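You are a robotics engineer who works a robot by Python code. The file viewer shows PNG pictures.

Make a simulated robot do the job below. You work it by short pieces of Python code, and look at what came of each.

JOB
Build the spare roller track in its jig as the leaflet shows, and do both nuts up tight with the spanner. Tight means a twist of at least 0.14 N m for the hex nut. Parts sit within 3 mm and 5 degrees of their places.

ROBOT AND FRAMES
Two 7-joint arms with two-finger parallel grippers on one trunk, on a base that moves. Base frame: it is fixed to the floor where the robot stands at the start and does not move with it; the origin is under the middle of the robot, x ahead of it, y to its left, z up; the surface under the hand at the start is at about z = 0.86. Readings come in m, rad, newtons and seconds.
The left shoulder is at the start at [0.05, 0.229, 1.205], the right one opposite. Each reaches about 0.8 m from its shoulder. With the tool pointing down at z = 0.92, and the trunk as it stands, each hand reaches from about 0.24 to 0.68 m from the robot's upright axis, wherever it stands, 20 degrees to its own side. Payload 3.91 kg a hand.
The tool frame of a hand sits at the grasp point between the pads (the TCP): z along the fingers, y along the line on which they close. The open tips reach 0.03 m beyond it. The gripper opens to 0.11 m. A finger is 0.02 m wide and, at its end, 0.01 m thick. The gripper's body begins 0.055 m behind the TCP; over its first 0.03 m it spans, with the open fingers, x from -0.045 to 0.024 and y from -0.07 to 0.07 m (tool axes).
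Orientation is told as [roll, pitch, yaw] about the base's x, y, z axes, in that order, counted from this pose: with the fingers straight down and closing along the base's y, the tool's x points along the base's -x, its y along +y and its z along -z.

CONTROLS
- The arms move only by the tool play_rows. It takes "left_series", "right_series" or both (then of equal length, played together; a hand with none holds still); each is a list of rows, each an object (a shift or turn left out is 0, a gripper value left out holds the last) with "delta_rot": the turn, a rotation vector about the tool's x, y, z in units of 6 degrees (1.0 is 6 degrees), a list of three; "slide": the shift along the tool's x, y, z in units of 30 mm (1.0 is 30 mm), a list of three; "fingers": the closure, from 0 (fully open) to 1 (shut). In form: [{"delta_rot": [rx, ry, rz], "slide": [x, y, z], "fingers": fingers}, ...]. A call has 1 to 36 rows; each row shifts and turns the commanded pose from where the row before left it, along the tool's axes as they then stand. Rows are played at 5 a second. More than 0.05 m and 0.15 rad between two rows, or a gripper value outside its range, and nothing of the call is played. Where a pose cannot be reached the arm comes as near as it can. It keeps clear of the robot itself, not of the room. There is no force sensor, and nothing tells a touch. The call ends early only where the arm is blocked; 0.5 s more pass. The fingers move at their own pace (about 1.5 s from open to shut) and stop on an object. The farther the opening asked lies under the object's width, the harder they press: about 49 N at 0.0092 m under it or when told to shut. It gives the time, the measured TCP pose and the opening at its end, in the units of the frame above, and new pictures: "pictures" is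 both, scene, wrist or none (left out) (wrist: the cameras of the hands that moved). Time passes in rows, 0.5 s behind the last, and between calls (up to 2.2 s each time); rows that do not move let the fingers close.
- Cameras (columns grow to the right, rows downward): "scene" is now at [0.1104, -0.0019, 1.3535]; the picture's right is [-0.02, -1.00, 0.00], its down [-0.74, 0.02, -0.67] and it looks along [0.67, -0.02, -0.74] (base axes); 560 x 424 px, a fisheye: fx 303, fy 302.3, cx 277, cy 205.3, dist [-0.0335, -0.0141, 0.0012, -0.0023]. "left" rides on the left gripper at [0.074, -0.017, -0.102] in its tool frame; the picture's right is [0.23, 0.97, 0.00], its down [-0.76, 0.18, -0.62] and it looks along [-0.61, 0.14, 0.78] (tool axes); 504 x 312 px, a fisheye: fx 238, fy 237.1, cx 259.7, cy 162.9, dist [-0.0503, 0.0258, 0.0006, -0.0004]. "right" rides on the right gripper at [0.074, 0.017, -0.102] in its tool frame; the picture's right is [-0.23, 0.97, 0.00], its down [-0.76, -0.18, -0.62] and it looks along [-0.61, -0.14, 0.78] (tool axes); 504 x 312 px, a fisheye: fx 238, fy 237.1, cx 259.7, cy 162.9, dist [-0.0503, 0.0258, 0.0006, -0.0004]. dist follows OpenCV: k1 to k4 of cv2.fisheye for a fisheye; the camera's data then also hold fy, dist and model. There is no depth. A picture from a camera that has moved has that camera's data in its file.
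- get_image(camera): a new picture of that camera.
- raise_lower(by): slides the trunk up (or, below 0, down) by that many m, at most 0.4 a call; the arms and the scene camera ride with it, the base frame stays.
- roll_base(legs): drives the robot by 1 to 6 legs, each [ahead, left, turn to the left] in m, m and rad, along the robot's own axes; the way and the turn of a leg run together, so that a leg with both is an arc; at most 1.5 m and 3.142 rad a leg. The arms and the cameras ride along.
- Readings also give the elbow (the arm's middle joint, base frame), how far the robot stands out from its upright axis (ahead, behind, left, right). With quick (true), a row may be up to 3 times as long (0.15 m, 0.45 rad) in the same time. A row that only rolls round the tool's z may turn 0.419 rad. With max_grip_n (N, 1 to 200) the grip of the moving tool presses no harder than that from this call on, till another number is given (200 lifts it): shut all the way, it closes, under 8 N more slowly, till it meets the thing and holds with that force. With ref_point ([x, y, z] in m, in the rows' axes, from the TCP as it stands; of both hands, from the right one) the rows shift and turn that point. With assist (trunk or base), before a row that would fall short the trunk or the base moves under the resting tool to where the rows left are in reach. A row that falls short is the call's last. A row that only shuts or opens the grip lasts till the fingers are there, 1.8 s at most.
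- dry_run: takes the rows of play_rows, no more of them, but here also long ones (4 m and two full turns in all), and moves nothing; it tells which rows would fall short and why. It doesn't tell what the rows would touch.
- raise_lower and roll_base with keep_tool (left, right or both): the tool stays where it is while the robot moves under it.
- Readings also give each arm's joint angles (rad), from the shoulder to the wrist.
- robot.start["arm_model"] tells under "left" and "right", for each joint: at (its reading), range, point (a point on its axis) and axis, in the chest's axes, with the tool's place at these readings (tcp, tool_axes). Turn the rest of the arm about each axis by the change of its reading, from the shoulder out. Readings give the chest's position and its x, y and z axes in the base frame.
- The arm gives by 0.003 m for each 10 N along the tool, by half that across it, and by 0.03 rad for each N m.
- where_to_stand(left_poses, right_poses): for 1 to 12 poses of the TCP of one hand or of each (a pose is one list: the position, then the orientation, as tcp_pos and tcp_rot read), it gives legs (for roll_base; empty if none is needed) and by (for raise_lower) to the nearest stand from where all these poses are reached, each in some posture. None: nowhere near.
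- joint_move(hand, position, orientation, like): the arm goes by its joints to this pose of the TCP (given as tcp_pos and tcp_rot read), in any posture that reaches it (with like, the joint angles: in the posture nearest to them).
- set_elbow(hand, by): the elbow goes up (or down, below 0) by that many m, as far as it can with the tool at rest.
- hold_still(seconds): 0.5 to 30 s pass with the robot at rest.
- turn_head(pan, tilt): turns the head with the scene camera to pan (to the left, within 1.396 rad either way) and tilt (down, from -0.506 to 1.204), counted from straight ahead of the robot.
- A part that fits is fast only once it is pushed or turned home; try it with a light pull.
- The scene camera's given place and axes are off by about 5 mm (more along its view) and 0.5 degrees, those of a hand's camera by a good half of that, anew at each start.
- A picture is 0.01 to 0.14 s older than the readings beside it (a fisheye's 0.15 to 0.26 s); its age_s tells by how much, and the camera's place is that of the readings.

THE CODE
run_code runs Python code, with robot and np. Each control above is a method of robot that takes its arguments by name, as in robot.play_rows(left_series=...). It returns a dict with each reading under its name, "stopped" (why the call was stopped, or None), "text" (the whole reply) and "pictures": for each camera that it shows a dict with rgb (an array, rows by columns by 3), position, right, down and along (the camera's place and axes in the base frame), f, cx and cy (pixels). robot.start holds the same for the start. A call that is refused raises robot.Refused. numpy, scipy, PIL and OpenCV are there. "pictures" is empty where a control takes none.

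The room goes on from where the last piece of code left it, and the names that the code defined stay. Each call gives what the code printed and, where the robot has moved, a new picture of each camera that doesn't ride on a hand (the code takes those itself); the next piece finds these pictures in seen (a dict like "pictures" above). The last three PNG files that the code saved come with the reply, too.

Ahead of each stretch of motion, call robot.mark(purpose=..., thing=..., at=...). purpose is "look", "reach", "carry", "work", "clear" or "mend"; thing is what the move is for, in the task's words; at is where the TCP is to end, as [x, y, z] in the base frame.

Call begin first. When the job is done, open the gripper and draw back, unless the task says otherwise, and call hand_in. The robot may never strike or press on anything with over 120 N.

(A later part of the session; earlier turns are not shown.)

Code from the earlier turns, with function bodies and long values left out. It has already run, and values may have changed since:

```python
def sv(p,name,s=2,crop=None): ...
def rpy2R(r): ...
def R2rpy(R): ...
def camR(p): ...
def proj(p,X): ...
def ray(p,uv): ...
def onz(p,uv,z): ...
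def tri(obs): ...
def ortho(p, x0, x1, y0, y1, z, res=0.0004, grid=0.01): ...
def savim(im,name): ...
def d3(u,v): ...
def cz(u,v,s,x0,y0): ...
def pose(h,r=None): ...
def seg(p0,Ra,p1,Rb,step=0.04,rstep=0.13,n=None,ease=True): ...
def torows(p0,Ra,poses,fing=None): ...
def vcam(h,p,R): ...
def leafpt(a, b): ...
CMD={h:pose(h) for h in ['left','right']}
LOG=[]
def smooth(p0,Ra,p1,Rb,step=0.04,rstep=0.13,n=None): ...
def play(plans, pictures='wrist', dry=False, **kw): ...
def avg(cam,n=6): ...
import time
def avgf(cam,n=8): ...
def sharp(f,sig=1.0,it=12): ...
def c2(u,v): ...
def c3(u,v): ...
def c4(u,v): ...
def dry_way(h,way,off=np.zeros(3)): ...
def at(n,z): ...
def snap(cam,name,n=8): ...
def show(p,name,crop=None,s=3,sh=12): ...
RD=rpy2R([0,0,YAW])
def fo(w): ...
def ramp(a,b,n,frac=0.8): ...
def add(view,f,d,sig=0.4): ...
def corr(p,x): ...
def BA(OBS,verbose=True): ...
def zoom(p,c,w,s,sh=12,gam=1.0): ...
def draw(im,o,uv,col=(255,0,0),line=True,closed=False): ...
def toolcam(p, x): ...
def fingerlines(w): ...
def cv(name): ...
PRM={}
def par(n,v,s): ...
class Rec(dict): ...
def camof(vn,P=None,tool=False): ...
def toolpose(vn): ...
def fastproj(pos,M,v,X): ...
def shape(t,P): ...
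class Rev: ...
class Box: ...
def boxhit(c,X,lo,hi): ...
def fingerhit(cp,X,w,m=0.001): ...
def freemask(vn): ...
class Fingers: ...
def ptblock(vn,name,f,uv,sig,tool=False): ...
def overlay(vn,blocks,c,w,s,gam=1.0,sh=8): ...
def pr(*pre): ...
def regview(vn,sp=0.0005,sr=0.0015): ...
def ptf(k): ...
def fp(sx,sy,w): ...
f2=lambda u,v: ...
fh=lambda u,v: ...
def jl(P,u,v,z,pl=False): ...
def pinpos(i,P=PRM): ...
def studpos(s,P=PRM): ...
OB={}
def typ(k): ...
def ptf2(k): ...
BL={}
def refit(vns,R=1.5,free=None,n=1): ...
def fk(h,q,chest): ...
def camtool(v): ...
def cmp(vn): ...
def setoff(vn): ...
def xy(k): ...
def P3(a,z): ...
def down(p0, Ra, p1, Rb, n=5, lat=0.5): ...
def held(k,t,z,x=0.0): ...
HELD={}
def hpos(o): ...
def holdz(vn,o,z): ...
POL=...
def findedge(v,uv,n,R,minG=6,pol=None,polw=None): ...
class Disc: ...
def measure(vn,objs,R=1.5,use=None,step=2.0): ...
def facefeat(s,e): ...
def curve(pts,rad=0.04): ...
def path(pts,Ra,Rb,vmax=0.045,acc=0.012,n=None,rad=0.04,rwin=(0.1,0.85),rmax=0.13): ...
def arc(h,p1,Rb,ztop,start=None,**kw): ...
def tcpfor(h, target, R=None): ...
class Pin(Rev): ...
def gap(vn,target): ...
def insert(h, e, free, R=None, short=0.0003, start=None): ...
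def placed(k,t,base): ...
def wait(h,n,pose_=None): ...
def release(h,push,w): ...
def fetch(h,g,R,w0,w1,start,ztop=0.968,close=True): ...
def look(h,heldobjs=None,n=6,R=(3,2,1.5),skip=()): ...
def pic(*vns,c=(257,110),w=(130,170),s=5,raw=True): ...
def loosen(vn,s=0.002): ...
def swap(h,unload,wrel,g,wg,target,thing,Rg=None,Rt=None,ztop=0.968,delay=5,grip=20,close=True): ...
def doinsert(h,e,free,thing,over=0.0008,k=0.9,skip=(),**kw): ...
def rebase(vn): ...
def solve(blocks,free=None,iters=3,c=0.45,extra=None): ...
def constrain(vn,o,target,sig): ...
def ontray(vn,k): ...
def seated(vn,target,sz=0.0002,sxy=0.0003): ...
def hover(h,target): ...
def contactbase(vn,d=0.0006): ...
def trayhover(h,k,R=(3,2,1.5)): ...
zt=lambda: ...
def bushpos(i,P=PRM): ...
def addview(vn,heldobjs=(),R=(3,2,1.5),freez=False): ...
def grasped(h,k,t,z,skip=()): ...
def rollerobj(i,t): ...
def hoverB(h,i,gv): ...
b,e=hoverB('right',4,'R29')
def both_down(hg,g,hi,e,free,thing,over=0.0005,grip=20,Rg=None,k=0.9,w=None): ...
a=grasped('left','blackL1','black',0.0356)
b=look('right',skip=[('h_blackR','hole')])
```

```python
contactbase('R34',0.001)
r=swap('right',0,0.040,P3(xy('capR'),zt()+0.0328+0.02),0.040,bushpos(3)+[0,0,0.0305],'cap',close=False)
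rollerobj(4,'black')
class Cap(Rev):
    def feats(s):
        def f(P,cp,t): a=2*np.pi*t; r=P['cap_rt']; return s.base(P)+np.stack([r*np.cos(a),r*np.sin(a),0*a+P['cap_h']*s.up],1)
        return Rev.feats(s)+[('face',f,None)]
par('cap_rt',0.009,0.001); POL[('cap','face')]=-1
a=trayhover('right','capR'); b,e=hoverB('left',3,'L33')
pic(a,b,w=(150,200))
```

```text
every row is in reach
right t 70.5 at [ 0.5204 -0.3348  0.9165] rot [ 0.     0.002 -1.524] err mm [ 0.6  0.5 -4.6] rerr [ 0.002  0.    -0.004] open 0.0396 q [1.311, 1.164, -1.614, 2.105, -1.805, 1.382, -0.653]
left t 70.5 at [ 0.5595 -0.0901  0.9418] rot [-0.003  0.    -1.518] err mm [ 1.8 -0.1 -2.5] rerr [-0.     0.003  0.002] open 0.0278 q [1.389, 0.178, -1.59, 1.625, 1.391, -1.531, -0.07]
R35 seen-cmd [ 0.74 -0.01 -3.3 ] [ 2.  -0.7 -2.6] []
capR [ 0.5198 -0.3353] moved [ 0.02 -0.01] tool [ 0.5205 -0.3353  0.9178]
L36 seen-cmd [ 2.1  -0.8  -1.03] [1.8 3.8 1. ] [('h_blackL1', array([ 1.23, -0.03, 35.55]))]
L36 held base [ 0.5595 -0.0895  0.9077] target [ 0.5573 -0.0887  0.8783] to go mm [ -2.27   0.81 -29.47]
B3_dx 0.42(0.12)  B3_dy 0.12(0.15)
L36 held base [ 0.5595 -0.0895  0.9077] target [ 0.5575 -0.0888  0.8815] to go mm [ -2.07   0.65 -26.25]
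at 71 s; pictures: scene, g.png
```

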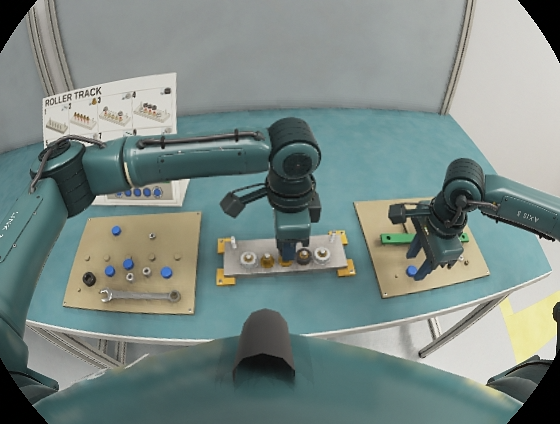

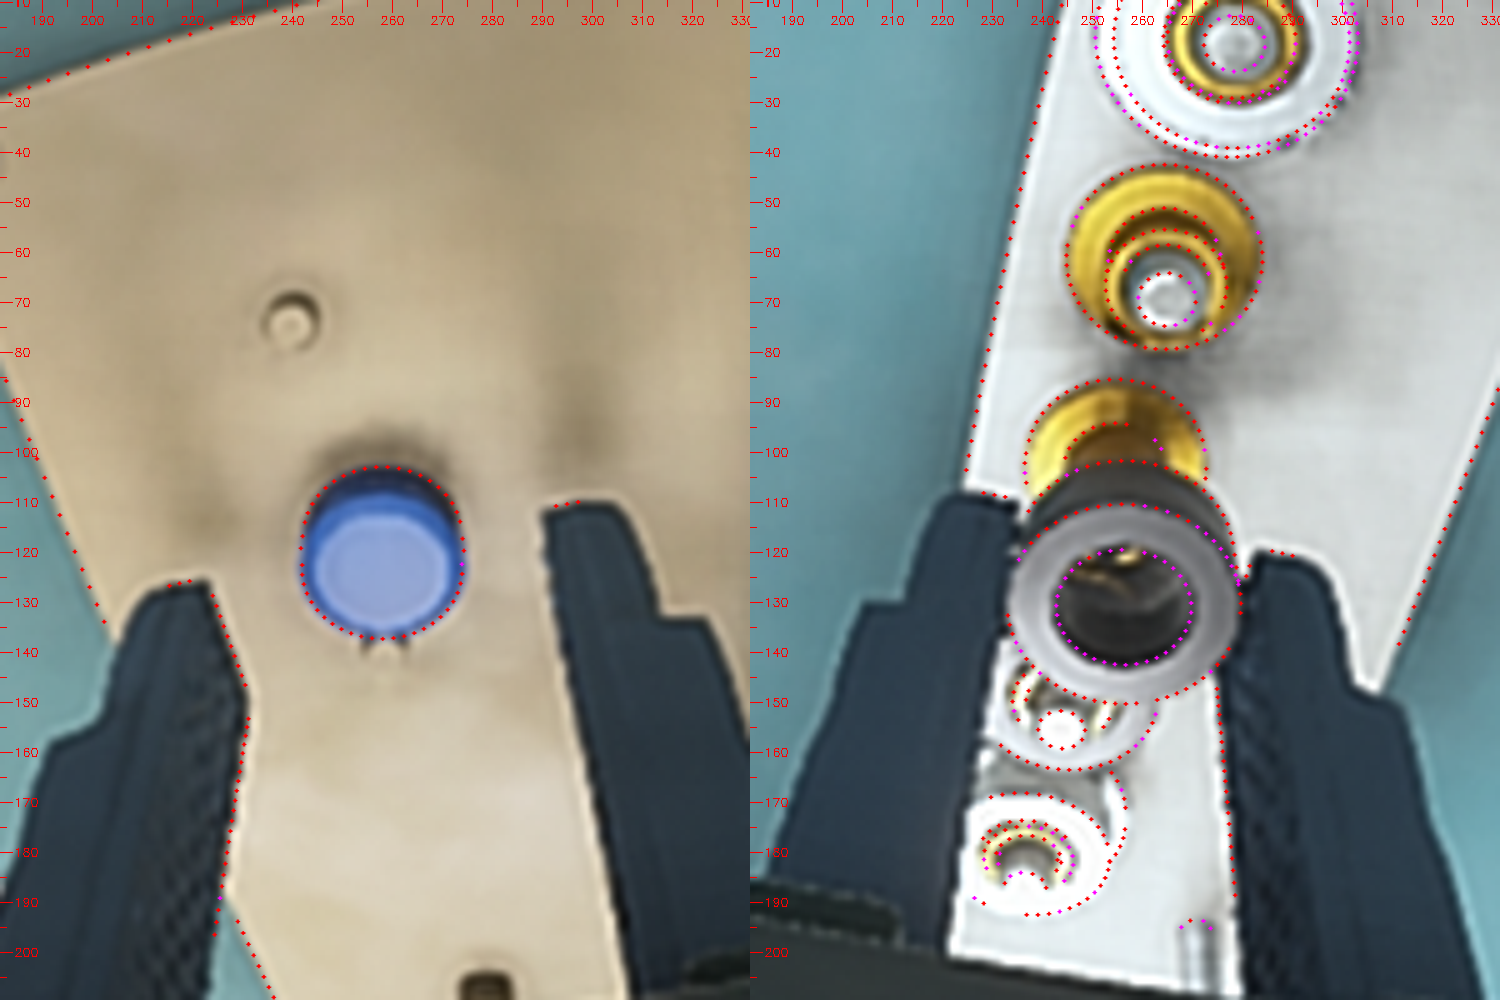

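```python
OB['capR'].__class__=Cap
r=both_down('right',P3(xy('capR'),zt()+0.0328),'left',e,-e[2]-PRM['bush_h']+PRM['bush_hf'],'black roller',k=0.8,over=0.0)
_held=held
def held(k,t,z,x=0.0):
    o=_held(k,t,z,x)
    if t=='cap': o.__class__=Cap
    return o
a=grasped('right','capR','cap',0.0328); b=look('left',skip=[('h_blackL1','hole')]); gap(b,bushpos(3)+[0,0,PRM['bush_hf']]); pic(a,b,w=(150,200))
```

```text
left t 73.2 at [ 0.5575 -0.0883  0.9173] rot [-0.003  0.002 -1.518] err mm [-0.7  2.   0.3] rerr [0.002 0.003 0.002] open 0.0278 q [1.346, 0.178, -1.62, 1.611, 1.347, -1.494, -0.075]
right t 73.2 at [ 0.5208 -0.3344  0.9022] rot [ 0.001  0.002 -1.524] err mm [1.  0.9 1.1] rerr [ 0.002 -0.001 -0.004] open 0.0211 q [1.278, 1.154, -1.628, 2.087, -1.84, 1.347, -0.649]
R37 seen-cmd [0.41 0.22 1.29] [ 0.1 -1.2 -2.7] [('h_capR', array([ 0.61,  0.07, 32.8 ]))]
grasped capR [-0.13 -0.1  34.09] world [ 0.5202 -0.3352  0.8683] before [ 0.5198 -0.3353]
L38 seen-cmd [-0.27  0.8   1.2 ] [0.9 2.8 1.6] [('h_blackL1', array([ 1.11, -0.27, 35.55]))]
L38 held base [ 0.5575 -0.0884  0.8827] target [ 0.5575 -0.0888  0.8815] to go mm [-0.06 -0.47 -1.19]
at 73 s; pictures: scene, g.png
```

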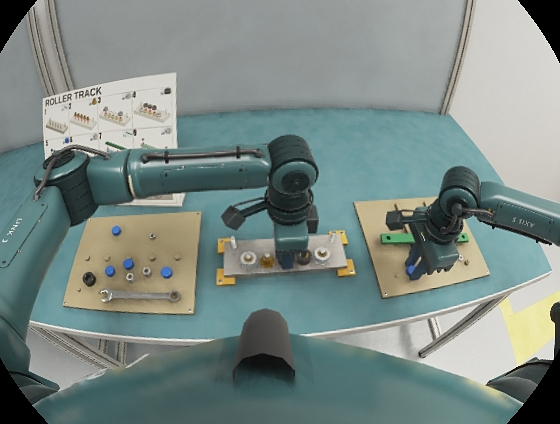

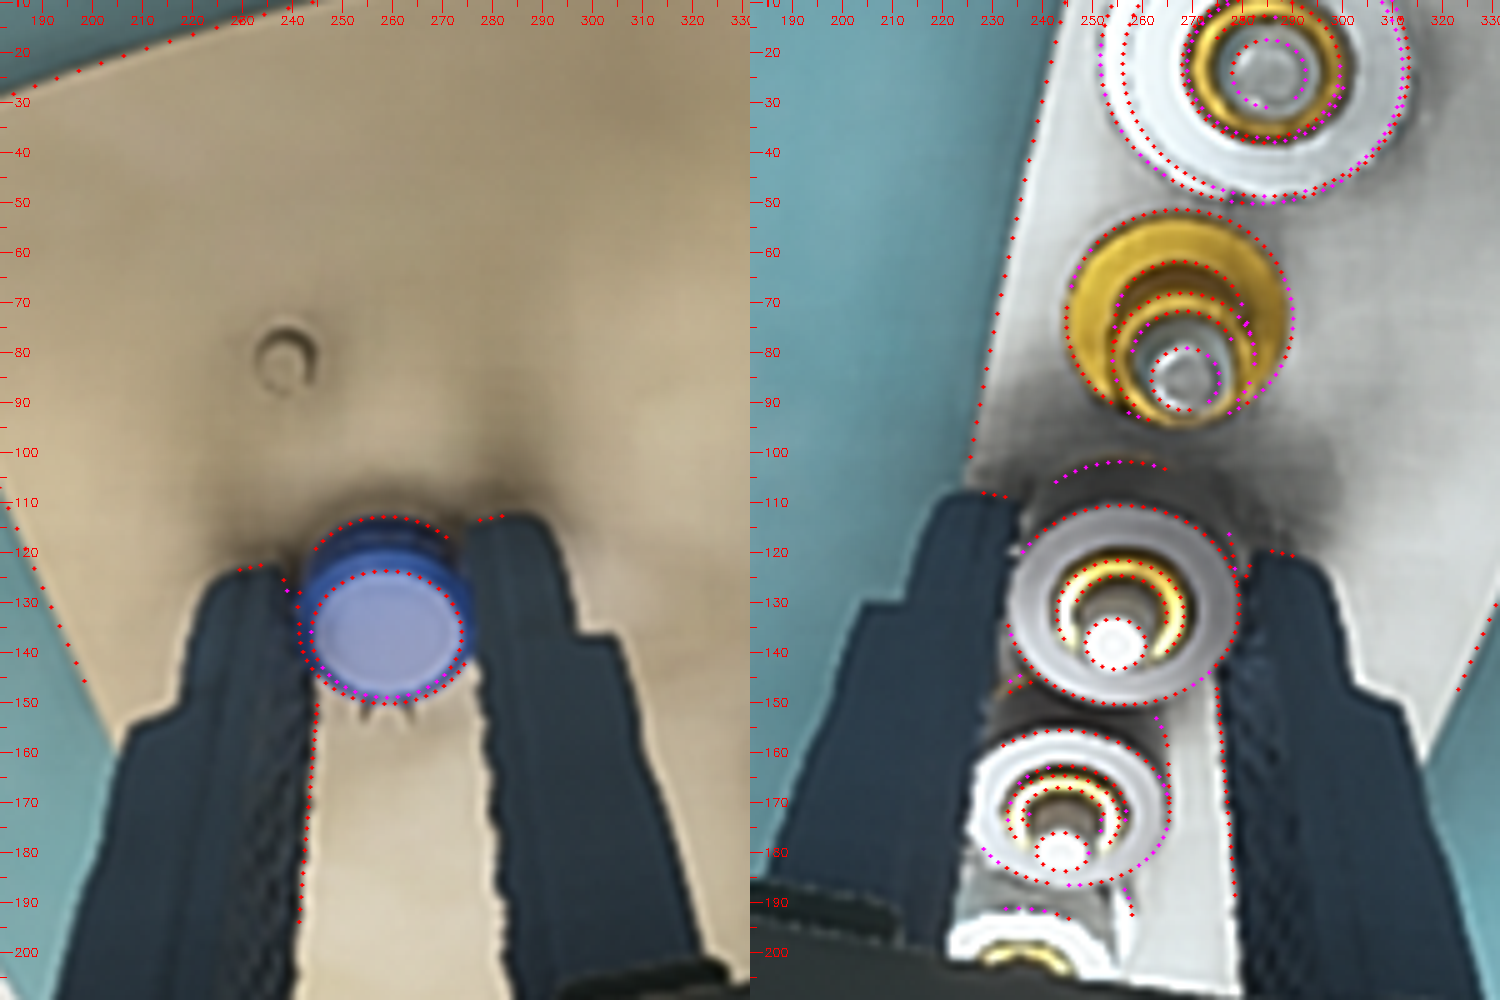

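```python
gR=a
contactbase('L38',0.001)
r=swap('left',0,0.042,P3(xy('blackL2'),zt()+0.0348+0.02),0.046,None,'black roller',close=False)
rollerobj(3,'black')
a=trayhover('left','blackL2'); pic(a,w=(200,200),s=4)
```

```text
every row is in reach
left t 77.2 at [0.5055 0.315  0.9235] rot [-0.004  0.003 -1.516] err mm [0.4 0.8 0.4] rerr [0.003 0.004 0.004] open 0.046 q [1.306, 1.428, -1.6, 2.053, 1.398, -1.335, -0.874]
L39 seen-cmd [0.42 0.37 0.68] [ 3.5  2.9 -0.1] []
blackL2 [0.5051 0.3142] moved [ 0.04 -0.01] tool [0.5055 0.3146 0.9238]
at 77 s; pictures: scene, g.png
```

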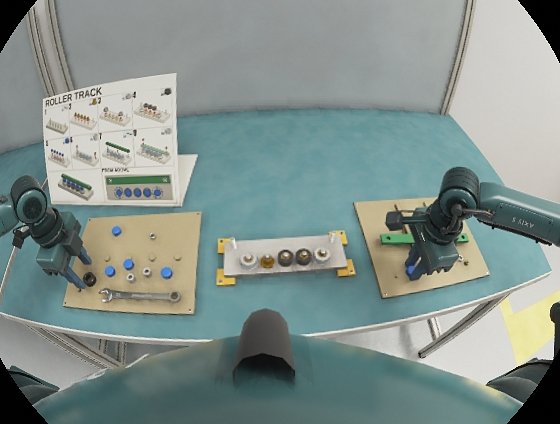

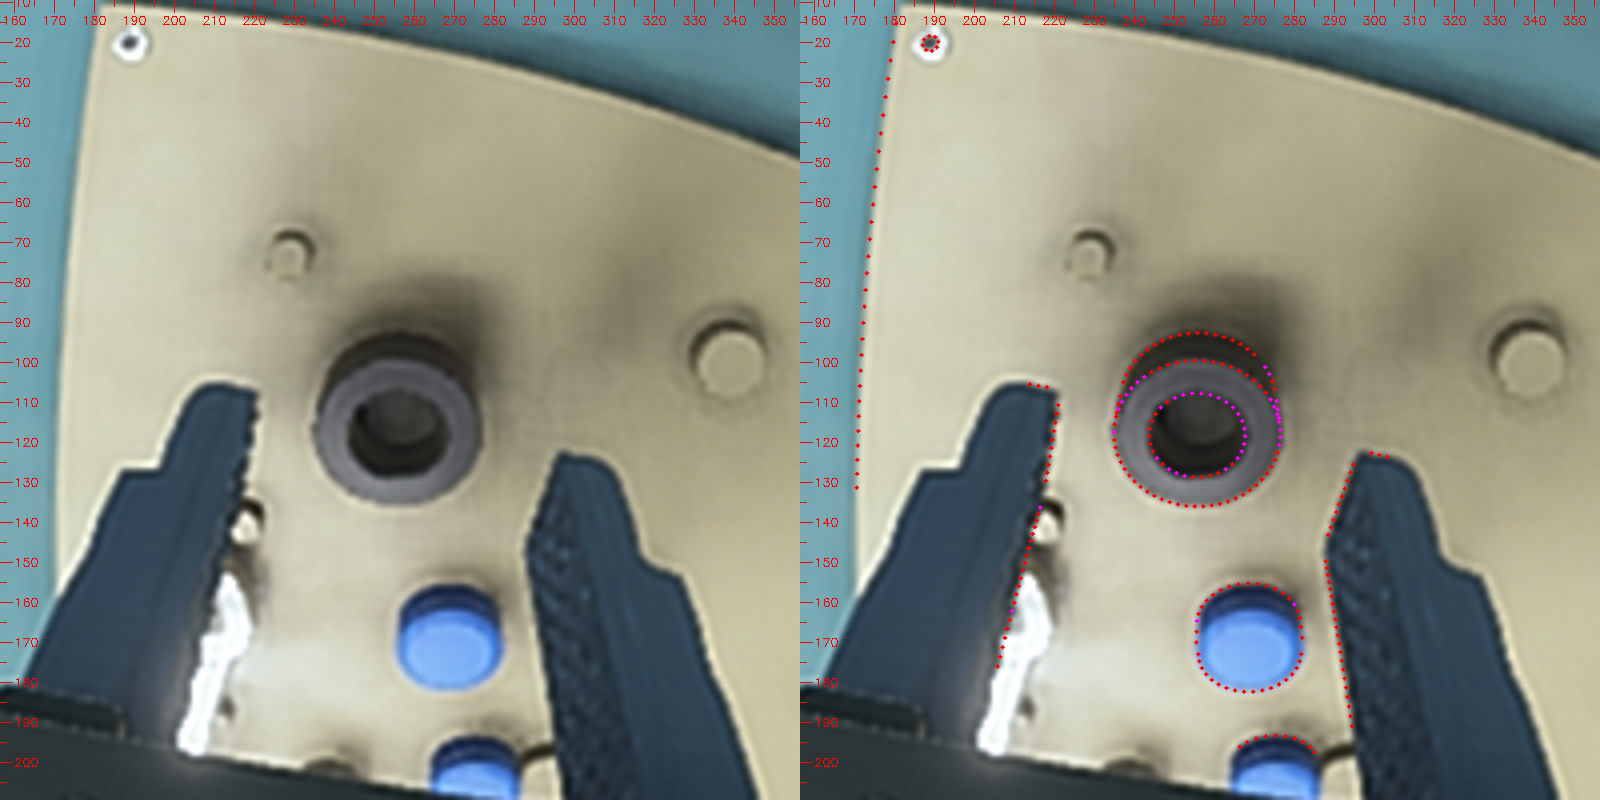

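```python
r=both_down('left',P3(xy('blackL2'),zt()+0.0345),None,None,None,'black roller')
a=grasped('left','blackL2','black',0.0345)
assert 0.026<r['left_opening']<0.030
def carry(h,target,thing,R=None,ztop=0.968,**kw):
    R=RD if R is None else R
    t=tcpfor(h,target,R); c=arc(h,t,R,ztop); c+=[c[-1]]*2
    d=play({h:(c,None)},dry=True); assert 'every row' in d['text']
    robot.mark(purpose='carry',thing=thing,at=t.tolist())
    return play({h:(c,None)},pictures=None,**kw)
carry('left',bushpos(2)+[0,0,0.031],'black roller')
b,e=hoverB('left',2,a); pic(a,b,w=(150,200))
```

```text
left t 79.6 at [0.5022 0.3147 0.9026] rot [-0.004  0.003 -1.516] err mm [-2.9  0.5 -0.2] rerr [0.003 0.004 0.004] open 0.0277 q [1.26, 1.415, -1.623, 2.039, 1.358, -1.279, -0.864]
L40 seen-cmd [-2.43 -0.59 -0.15] [ 5.6  2.3 -0.8] [('h_blackL2', array([-0.3 , -0.43, 34.5 ]))]
grasped blackL2 [-0.05 -0.45 34.23] world [0.5021 0.3138 0.8684] before [0.5051 0.3142]
every row is in reach
left t 83.1 at [ 0.5582 -0.0563  0.9422] rot [-0.002  0.003 -1.516] err mm [ 2.5 -1.  -1.3] rerr [0.003 0.002 0.004] open 0.0277 q [1.382, 0.284, -1.581, 1.719, 1.384, -1.538, -0.08]
L41 seen-cmd [ 1.55 -2.09 -0.25] [4.1 3.3 2.4] [('h_blackL2', array([-0.13, -0.17, 34.23]))]
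L41 held base [ 0.5569 -0.0574  0.909 ] target [ 0.5552 -0.0554  0.8783] to go mm [ -1.72   2.02 -30.75]
B2_dx -0.16(0.12)  B2_dy 0.15(0.16)
L41 held base [ 0.5569 -0.0572  0.909 ] target [ 0.555  -0.0553  0.8815] to go mm [ -1.81   1.95 -27.53]
at 83 s; pictures: scene, g.png
```

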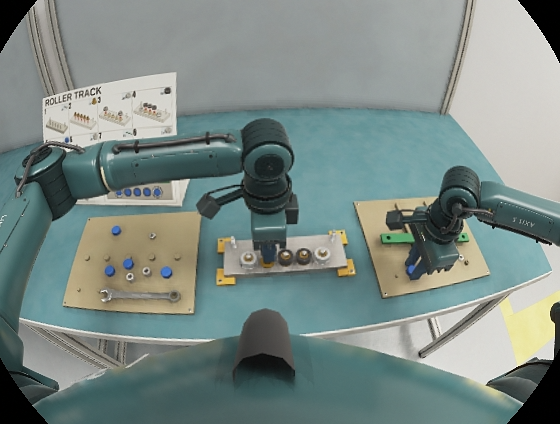

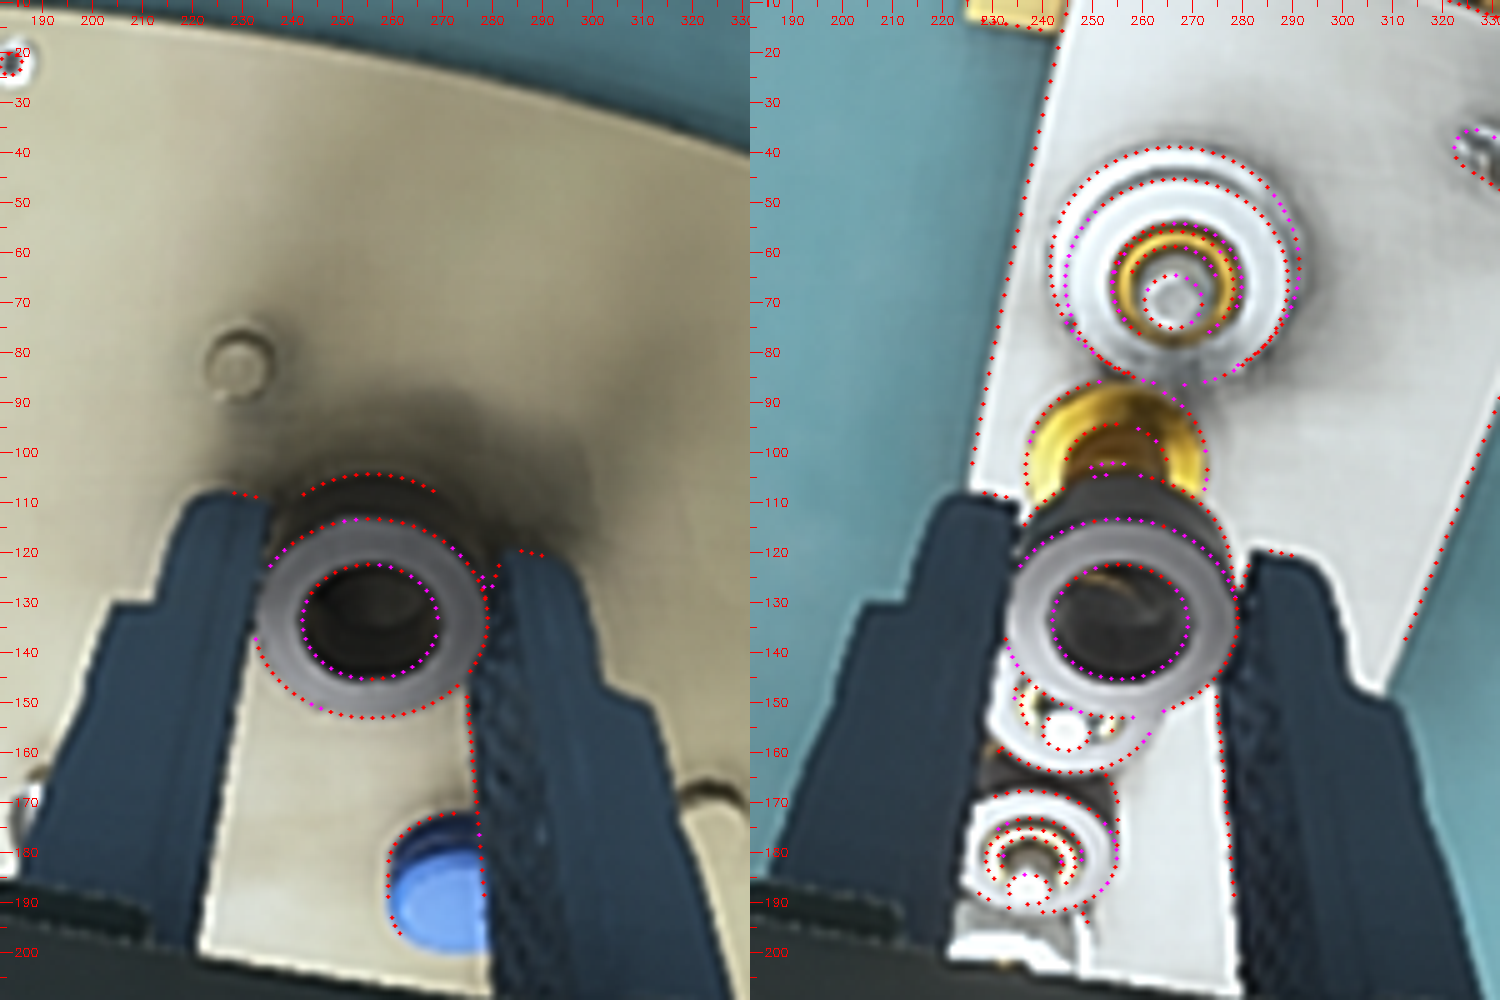

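```python
e2=e.copy(); e2[1]-=0.0004
r=both_down(None,None,'left',e2,-e[2]-PRM['bush_h']+PRM['bush_hf'],'black roller',k=0.9,over=0.0)
b=look('left',skip=[('h_blackL2','hole')]); gap(b,bushpos(2)+[0,0,PRM['bush_hf']]); pic(b,w=(150,200))
t0=time.time(); refit(['R27','R35','R37','L31','L33','L36','L39','L40','L41',b],1.25); print(time.time()-t0)
pr('cap','black_','bush_','W','h_capR','z')
```

```text
left t 84.8 at [ 0.5557 -0.0552  0.9151] rot [-0.004  0.003 -1.516] err mm [ 0.1  0.7 -0.6] rerr [0.003 0.004 0.004] open 0.0277 q [1.335, 0.29, -1.614, 1.705, 1.335, -1.496, -0.089]
L42 seen-cmd [-0.07  1.42 -0.07] [4.2 3.7 2. ] [('h_blackL2', array([-1.61,  0.17, 34.23]))]
L42 held base [ 0.5557 -0.056   0.8814] target [ 0.555  -0.0553  0.8815] to go mm [-0.62  0.67  0.08]
7.590099811553955
cap_r 10.96(0.03)  cap_h 10.35(0.09)  cap_c 1.50(0.00)  capL1_x 533.09(0.30)  capL1_y 138.07(0.23)  capL2_x 548.26(0.33)  capL2_y 226.67(0.25)  capL3_x 529.19(0.34)  capL3_y 267.42(0.28)  capL4_x 634.04(0.36)  capL4_y 284.06(0.30)  capR_x 519.76(0.28)  capR_y -335.34(0.29)  cap_rt 8.82(0.07)
black_r 14.19(0.03)  black_h 12.91(0.08)  black_ri 8.48(0.03)
bush_rf 13.47(0.03)  bush_hf 3.32(0.11)  bush_r 7.62(0.02)  bush_h 17.97(0.08)  bush_ri 5.61(0.02)
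W5_dx -0.31(0.09)  W5_dy -0.74(0.23)  W5_dz 0.14(0.24)  W1_dx 0.69(0.06)  W1_dy 0.39(0.08)  W1_dz 0.13(0.23)  W4_dx 0.27(0.11)  W4_dy 0.35(0.24)  W4_dz -0.01(0.27)  W3_dx 0.15(0.13)  W3_dy -0.09(0.25)  W3_dz 0.03(0.27)
h_capR_x -0.20(0.27)  h_capR_y -0.05(0.12)  h_capR_z 34.26(0.56)
zt 860.00(5.00)  ztray 868.14(0.58)  zplate 878.06(0.58)  zblk 867.88(0.59)  zrail 885.59(0.59)
at 85 s; pictures: scene, g.png
```

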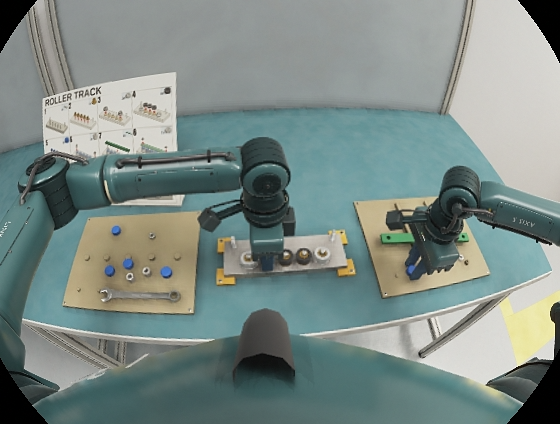

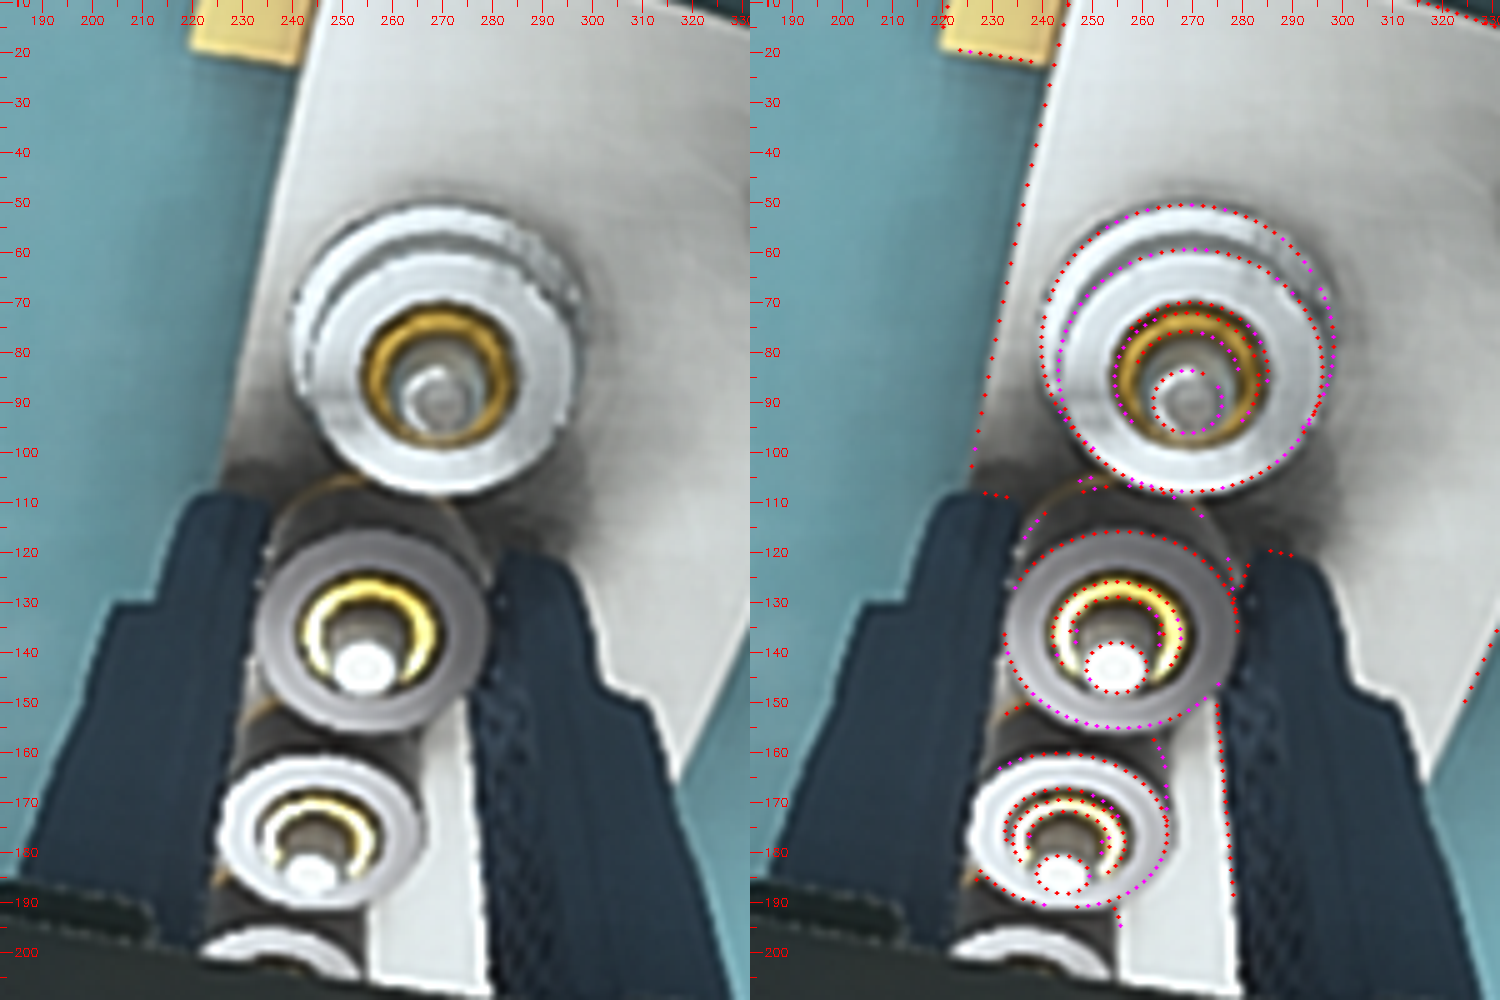

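```python
contactbase('L42',0.0003); rebase('R37')
for k in ['capL1','capL2','capL3','capL4']: OB[k].__class__=Cap
r=swap('left',0,0.040,P3(xy('capL3'),zt()+0.0325+0.02),0.040,pinpos(5)+[0,0,0.030],'cap',close=False)
rollerobj(2,'black')
a=trayhover('left','capL3'); b,e=hover('right',pinpos(5)+[0,0,PRM['bush_h']])
pic(a,b,w=(170,200),s=5)
```

```text
every row is in reach
left t 88.4 at [0.5294 0.2684 0.9209] rot [-0.004  0.003 -1.516] err mm [0.2 1.  0.3] rerr [0.003 0.004 0.004] open 0.0404 q [1.283, 1.272, -1.56, 2.03, 1.375, -1.377, -0.742]
right t 88.4 at [ 0.5596 -0.1539  0.9414] rot [ 0.001  0.002 -1.524] err mm [-1.   1.9 -0.9] rerr [ 0.002 -0.001 -0.004] open 0.0213 q [1.363, 0.578, -1.566, 1.894, -1.772, 1.522, -0.297]
L43 seen-cmd [-0.63  0.53  0.48] [3.3 3.5 1.1] []
capL3 [0.5292 0.2674] moved [ 0.   -0.02] tool [0.5286 0.2679 0.9211]
R44 seen-cmd [-1.08 -0.45 -0.79] [ 1.1  1.5 -1.9] [('h_capR', array([-0.05,  0.1 , 34.26]))]
R44 held base [ 0.5596 -0.1562  0.9073] target [ 0.5606 -0.156   0.896 ] to go mm [  0.99   0.25 -11.24]
at 88 s; pictures: scene, g.png
```

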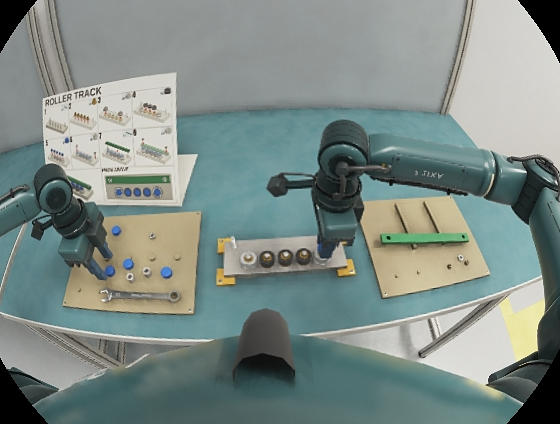

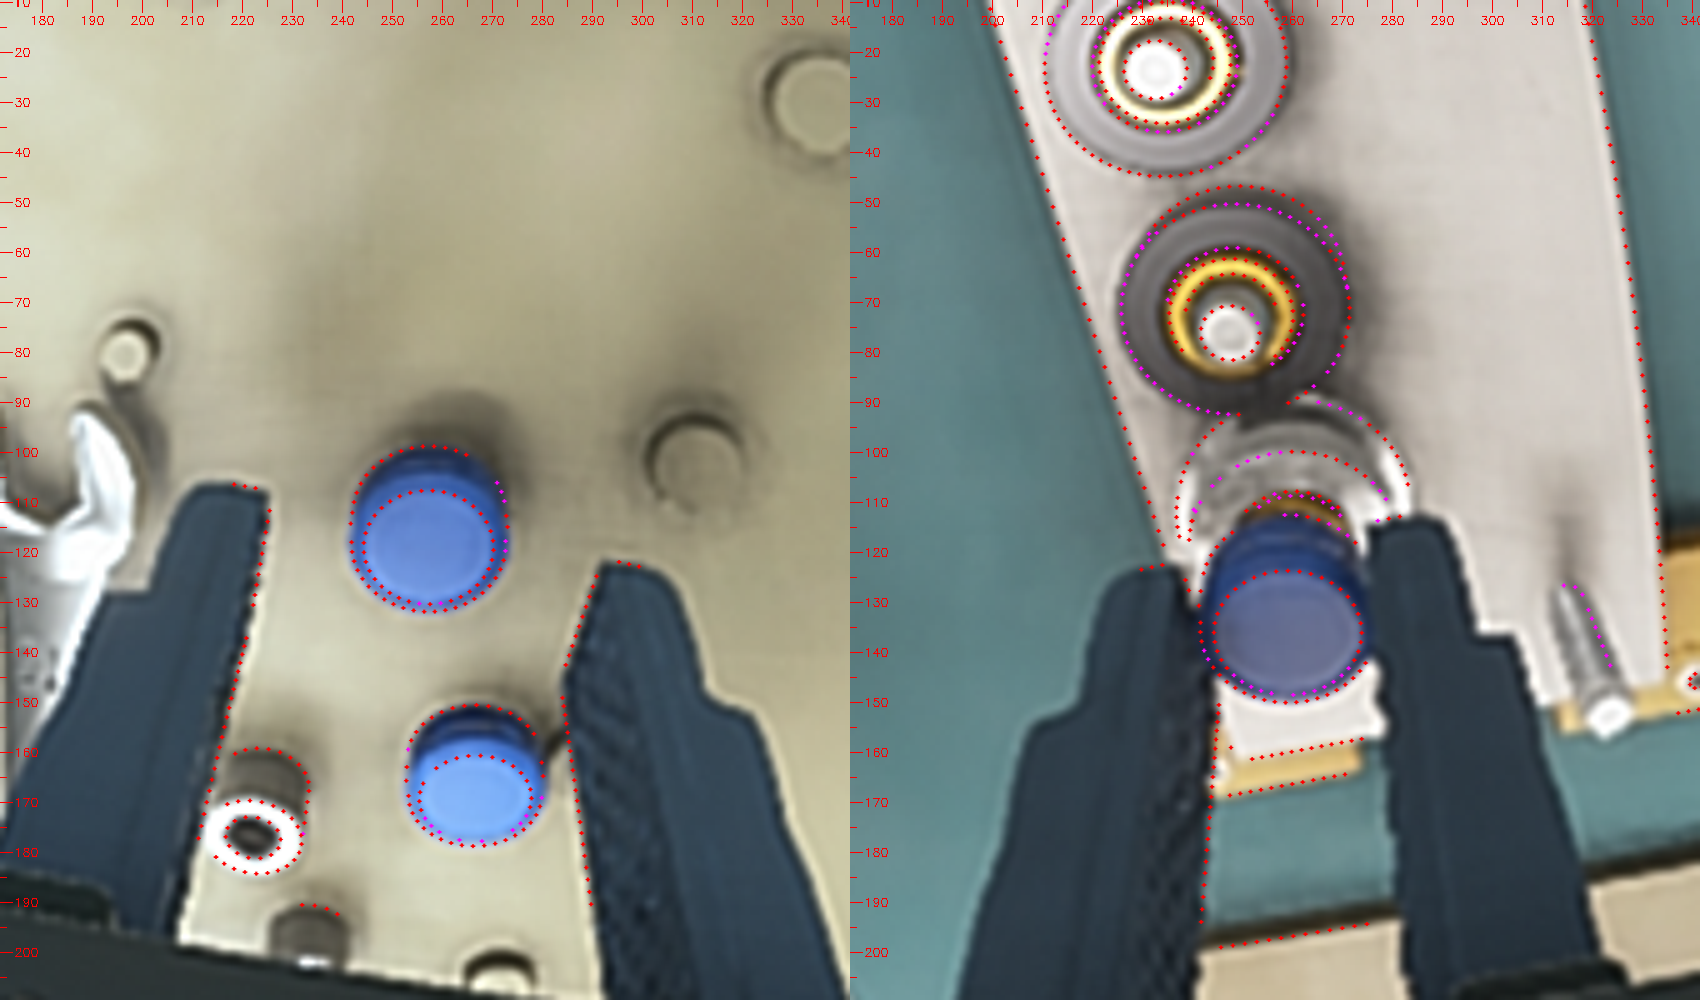

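```python
r=both_down('left',P3(xy('capL3'),zt()+0.0325),'right',e,-e[2]-PRM['pin_h']+PRM['bush_h'],'cap',k=0.9,over=0.001,w=0.034,grip=35)
a=grasped('left','capL3','cap',0.0325); b=look('right'); gap(b,pinpos(5)+[0,0,PRM['bush_h']]); pic(a,b,w=(170,200))
```

```text
right t 90.6 at [ 0.5614 -0.1549  0.9306] rot [ 0.001  0.002 -1.524] err mm [1.  1.1 1.3] rerr [ 0.002 -0.001 -0.004] open 0.0204 q [1.344, 0.572, -1.578, 1.88, -1.792, 1.504, -0.302]
left t 90.6 at [0.5301 0.2687 0.9031] rot [-0.004  0.001 -1.516] err mm [0.9 1.3 2.5] rerr [0.001 0.004 0.004] open 0.0208 q [1.246, 1.253, -1.576, 2.004, 1.344, -1.335, -0.74]
L45 seen-cmd [0.7  0.19 1.69] [2.4 4.2 0. ] [('h_capL3', array([ 0.04, -0.43, 32.5 ]))]
grasped capL3 [-0.89 -0.2  34.12] world [0.5296 0.2669 0.8682] before [0.5292 0.2674]
R46 seen-cmd [0.26 0.25 1.42] [ 0.8  0.5 -2.5] [('h_capR', array([-0.04, -0.  , 34.26]))]
R46 held base [ 0.5607 -0.1558  0.8965] target [ 0.5606 -0.156   0.896 ] to go mm [-0.09 -0.21 -0.42]
at 91 s; pictures: scene, g.png
```

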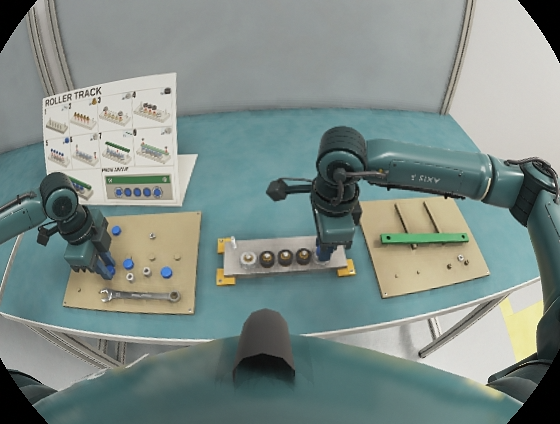

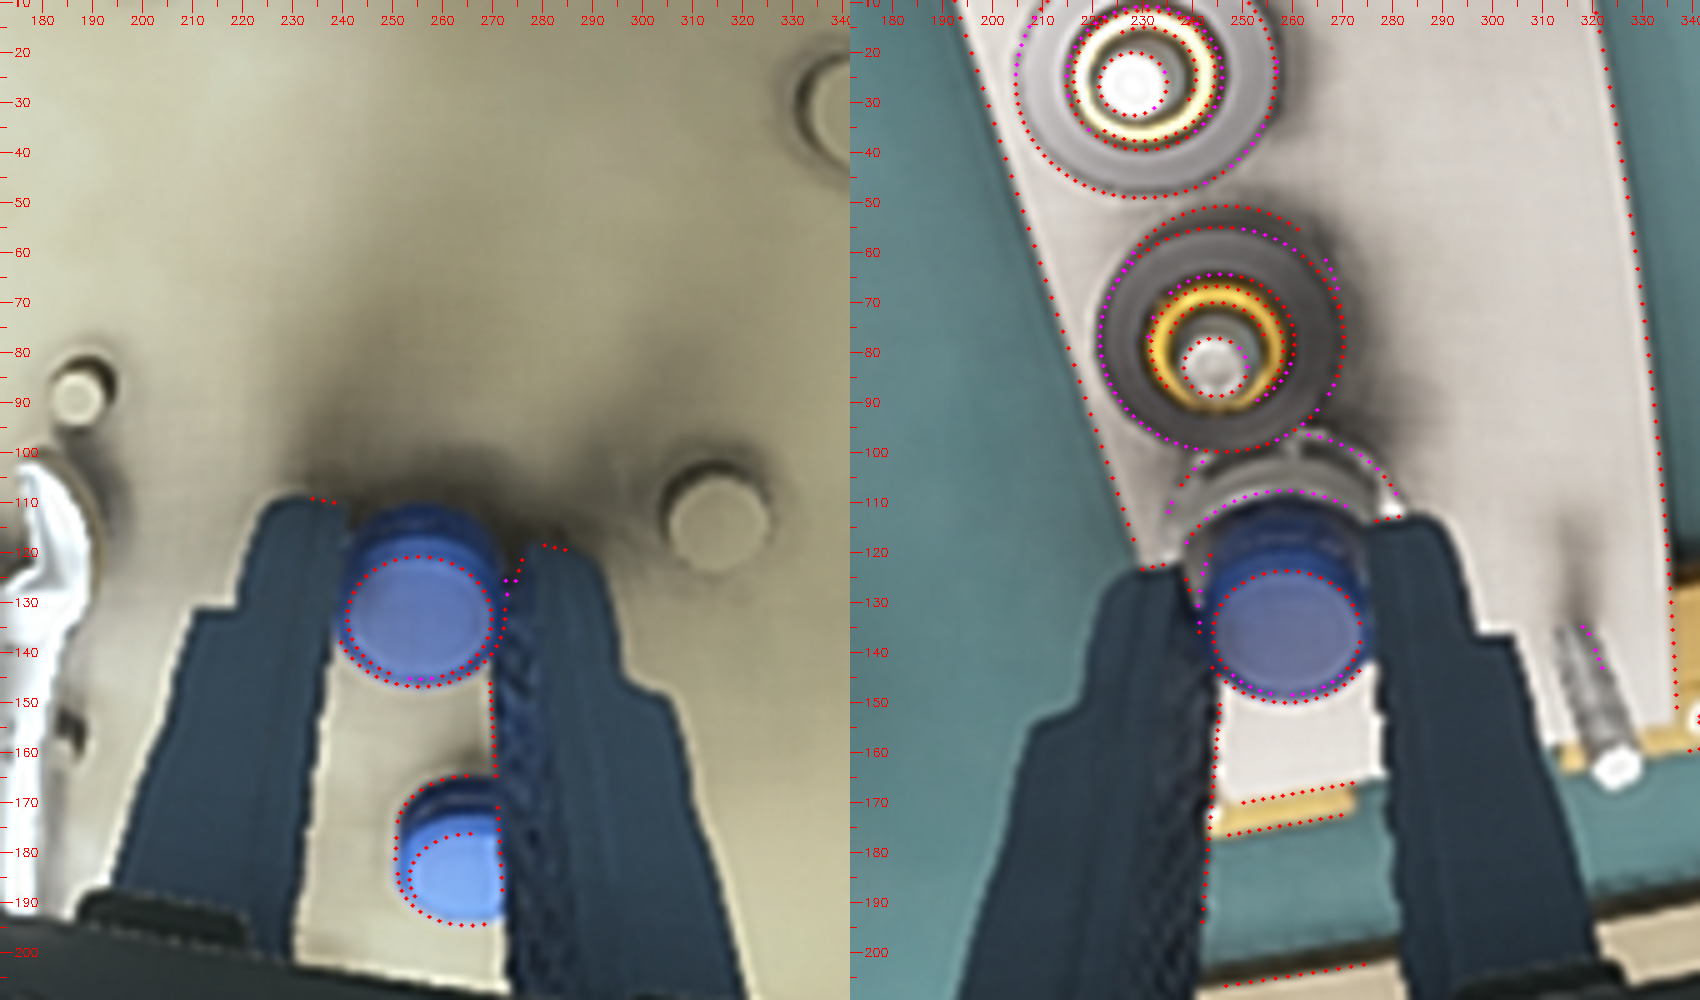

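```python
p,R=CMD['right']; pseat=toolpose(b)[0]
robot.mark(purpose='work',thing='cap',at=(p-[0,0,0.0045]).tolist())
q=(p-[0,0,0.0045],R)
play({'right':([(p-[0,0,0.0025],R),q,q,q],None)},pictures=None)
b2=look('right'); gap(b2,pinpos(5)+[0,0,PRM['bush_h']]); cmp(b); cmp(b2); pic(b,b2,w=(170,200))
```

```text
right t 91.5 at [ 0.5614 -0.1549  0.9306] rot [ 0.001  0.002 -1.524] err mm [1.  1.1 5.8] rerr [ 0.002 -0.001 -0.004] open 0.0204 q [1.344, 0.571, -1.576, 1.874, -1.791, 1.504, -0.305]
R47 seen-cmd [0.31 0.24 5.91] [ 0.7  1.2 -2.1] [('h_capR', array([-0.04, -0.01, 34.26]))]
R47 held base [ 0.5607 -0.1558  0.8964] target [ 0.5606 -0.156   0.896 ] to go mm [-0.11 -0.21 -0.41]
R46 read [0.98 1.11 1.3 ] [ 2.  -0.9 -4. ]
R46 camd [-0.39 -0.51  1.52] [ 0.9 -0.8 -4.4]
R46 fk [0.12 1.28 0.4 ] [ 1.7 -0.4 -2.8]
R46 seen [0.26 0.25 1.42] [ 0.8  0.5 -2.5]
R47 read [0.98 1.11 5.8 ] [ 2.  -0.9 -4. ]
R47 camd [-0.34 -0.55  6.06] [ 0.6  0.1 -3.9]
R47 fk [0.63 0.67 5.08] [ 2.4 -1.4 -5.2]
R47 seen [0.31 0.24 5.91] [ 0.7  1.2 -2.1]
at 92 s; pictures: scene, g.png
```

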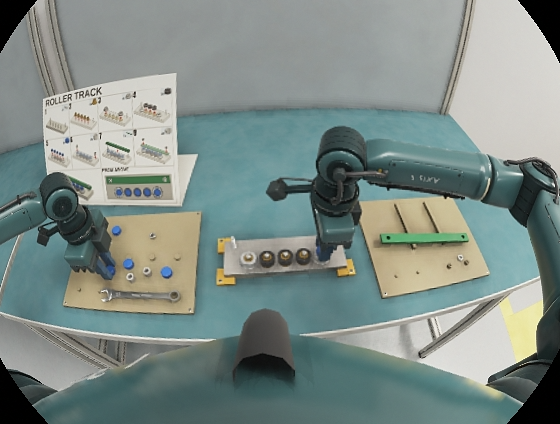

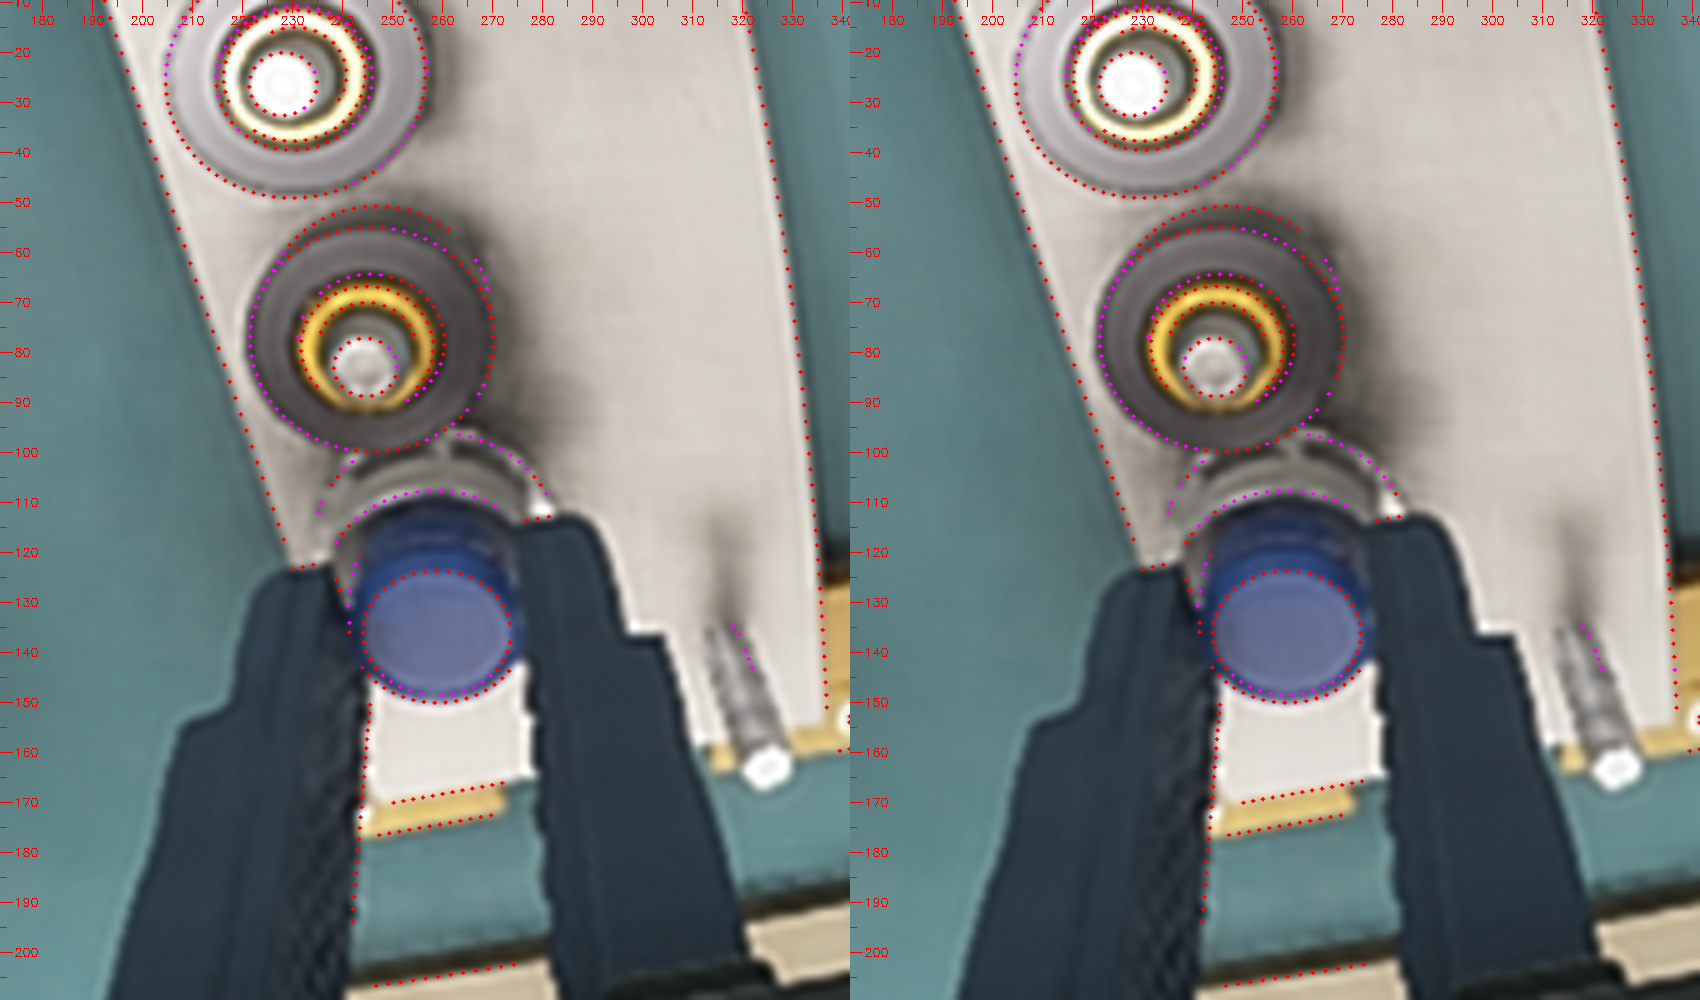

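```python
print([(l['t'],l['chest position'],l['right_elbow']) for l in LOG[-4:]])
p,R=CMD['right']; q=(p+[0,0,0.002],R)
robot.mark(purpose='work',thing='cap',at=q[0].tolist())
r=play({'right':([q,q,q],None)},pictures=None); print(r['chest position'],r['right_elbow'])
b3=look('right'); gap(b3,pinpos(5)+[0,0,PRM['bush_h']]); cmp(b3); pic(b2,b3,w=(170,200))
```

```text
[(84.8, [0.1515, -0.0598, 1.2041], [0.3397, -0.5635, 1.1612]), (88.4, [0.1519, -0.0598, 1.2047], [0.4684, -0.4409, 1.1458]), (90.6, [0.1516, -0.0599, 1.2047], [0.466, -0.4378, 1.1391]), (91.5, [0.1502, -0.0604, 1.2043], [0.466, -0.4378, 1.1391])]
right t 92.2 at [ 0.5614 -0.1549  0.9306] rot [ 0.001  0.002 -1.524] err mm [1.  1.1 3.8] rerr [ 0.002 -0.001 -0.004] open 0.0204 q [1.344, 0.572, -1.576, 1.878, -1.792, 1.504, -0.304]
[0.152, -0.0599, 1.2051] [0.466, -0.4378, 1.1391]
R48 seen-cmd [0.23 0.24 3.91] [ 0.6 -0.1 -2.4] [('h_capR', array([-0.05,  0.01, 34.26]))]
R48 held base [ 0.5607 -0.1558  0.8964] target [ 0.5606 -0.156   0.896 ] to go mm [-0.1  -0.19 -0.41]
R48 read [0.98 1.11 3.8 ] [ 2.  -0.9 -4. ]
R48 camd [-0.41 -0.54  4.03] [ 0.7 -1.3 -4.1]
R48 fk [1.51 1.34 3.89] [ 2.9 -1.8 -3.1]
R48 seen [0.23 0.24 3.91] [ 0.6 -0.1 -2.4]
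at 92 s; pictures: scene, g.png
```

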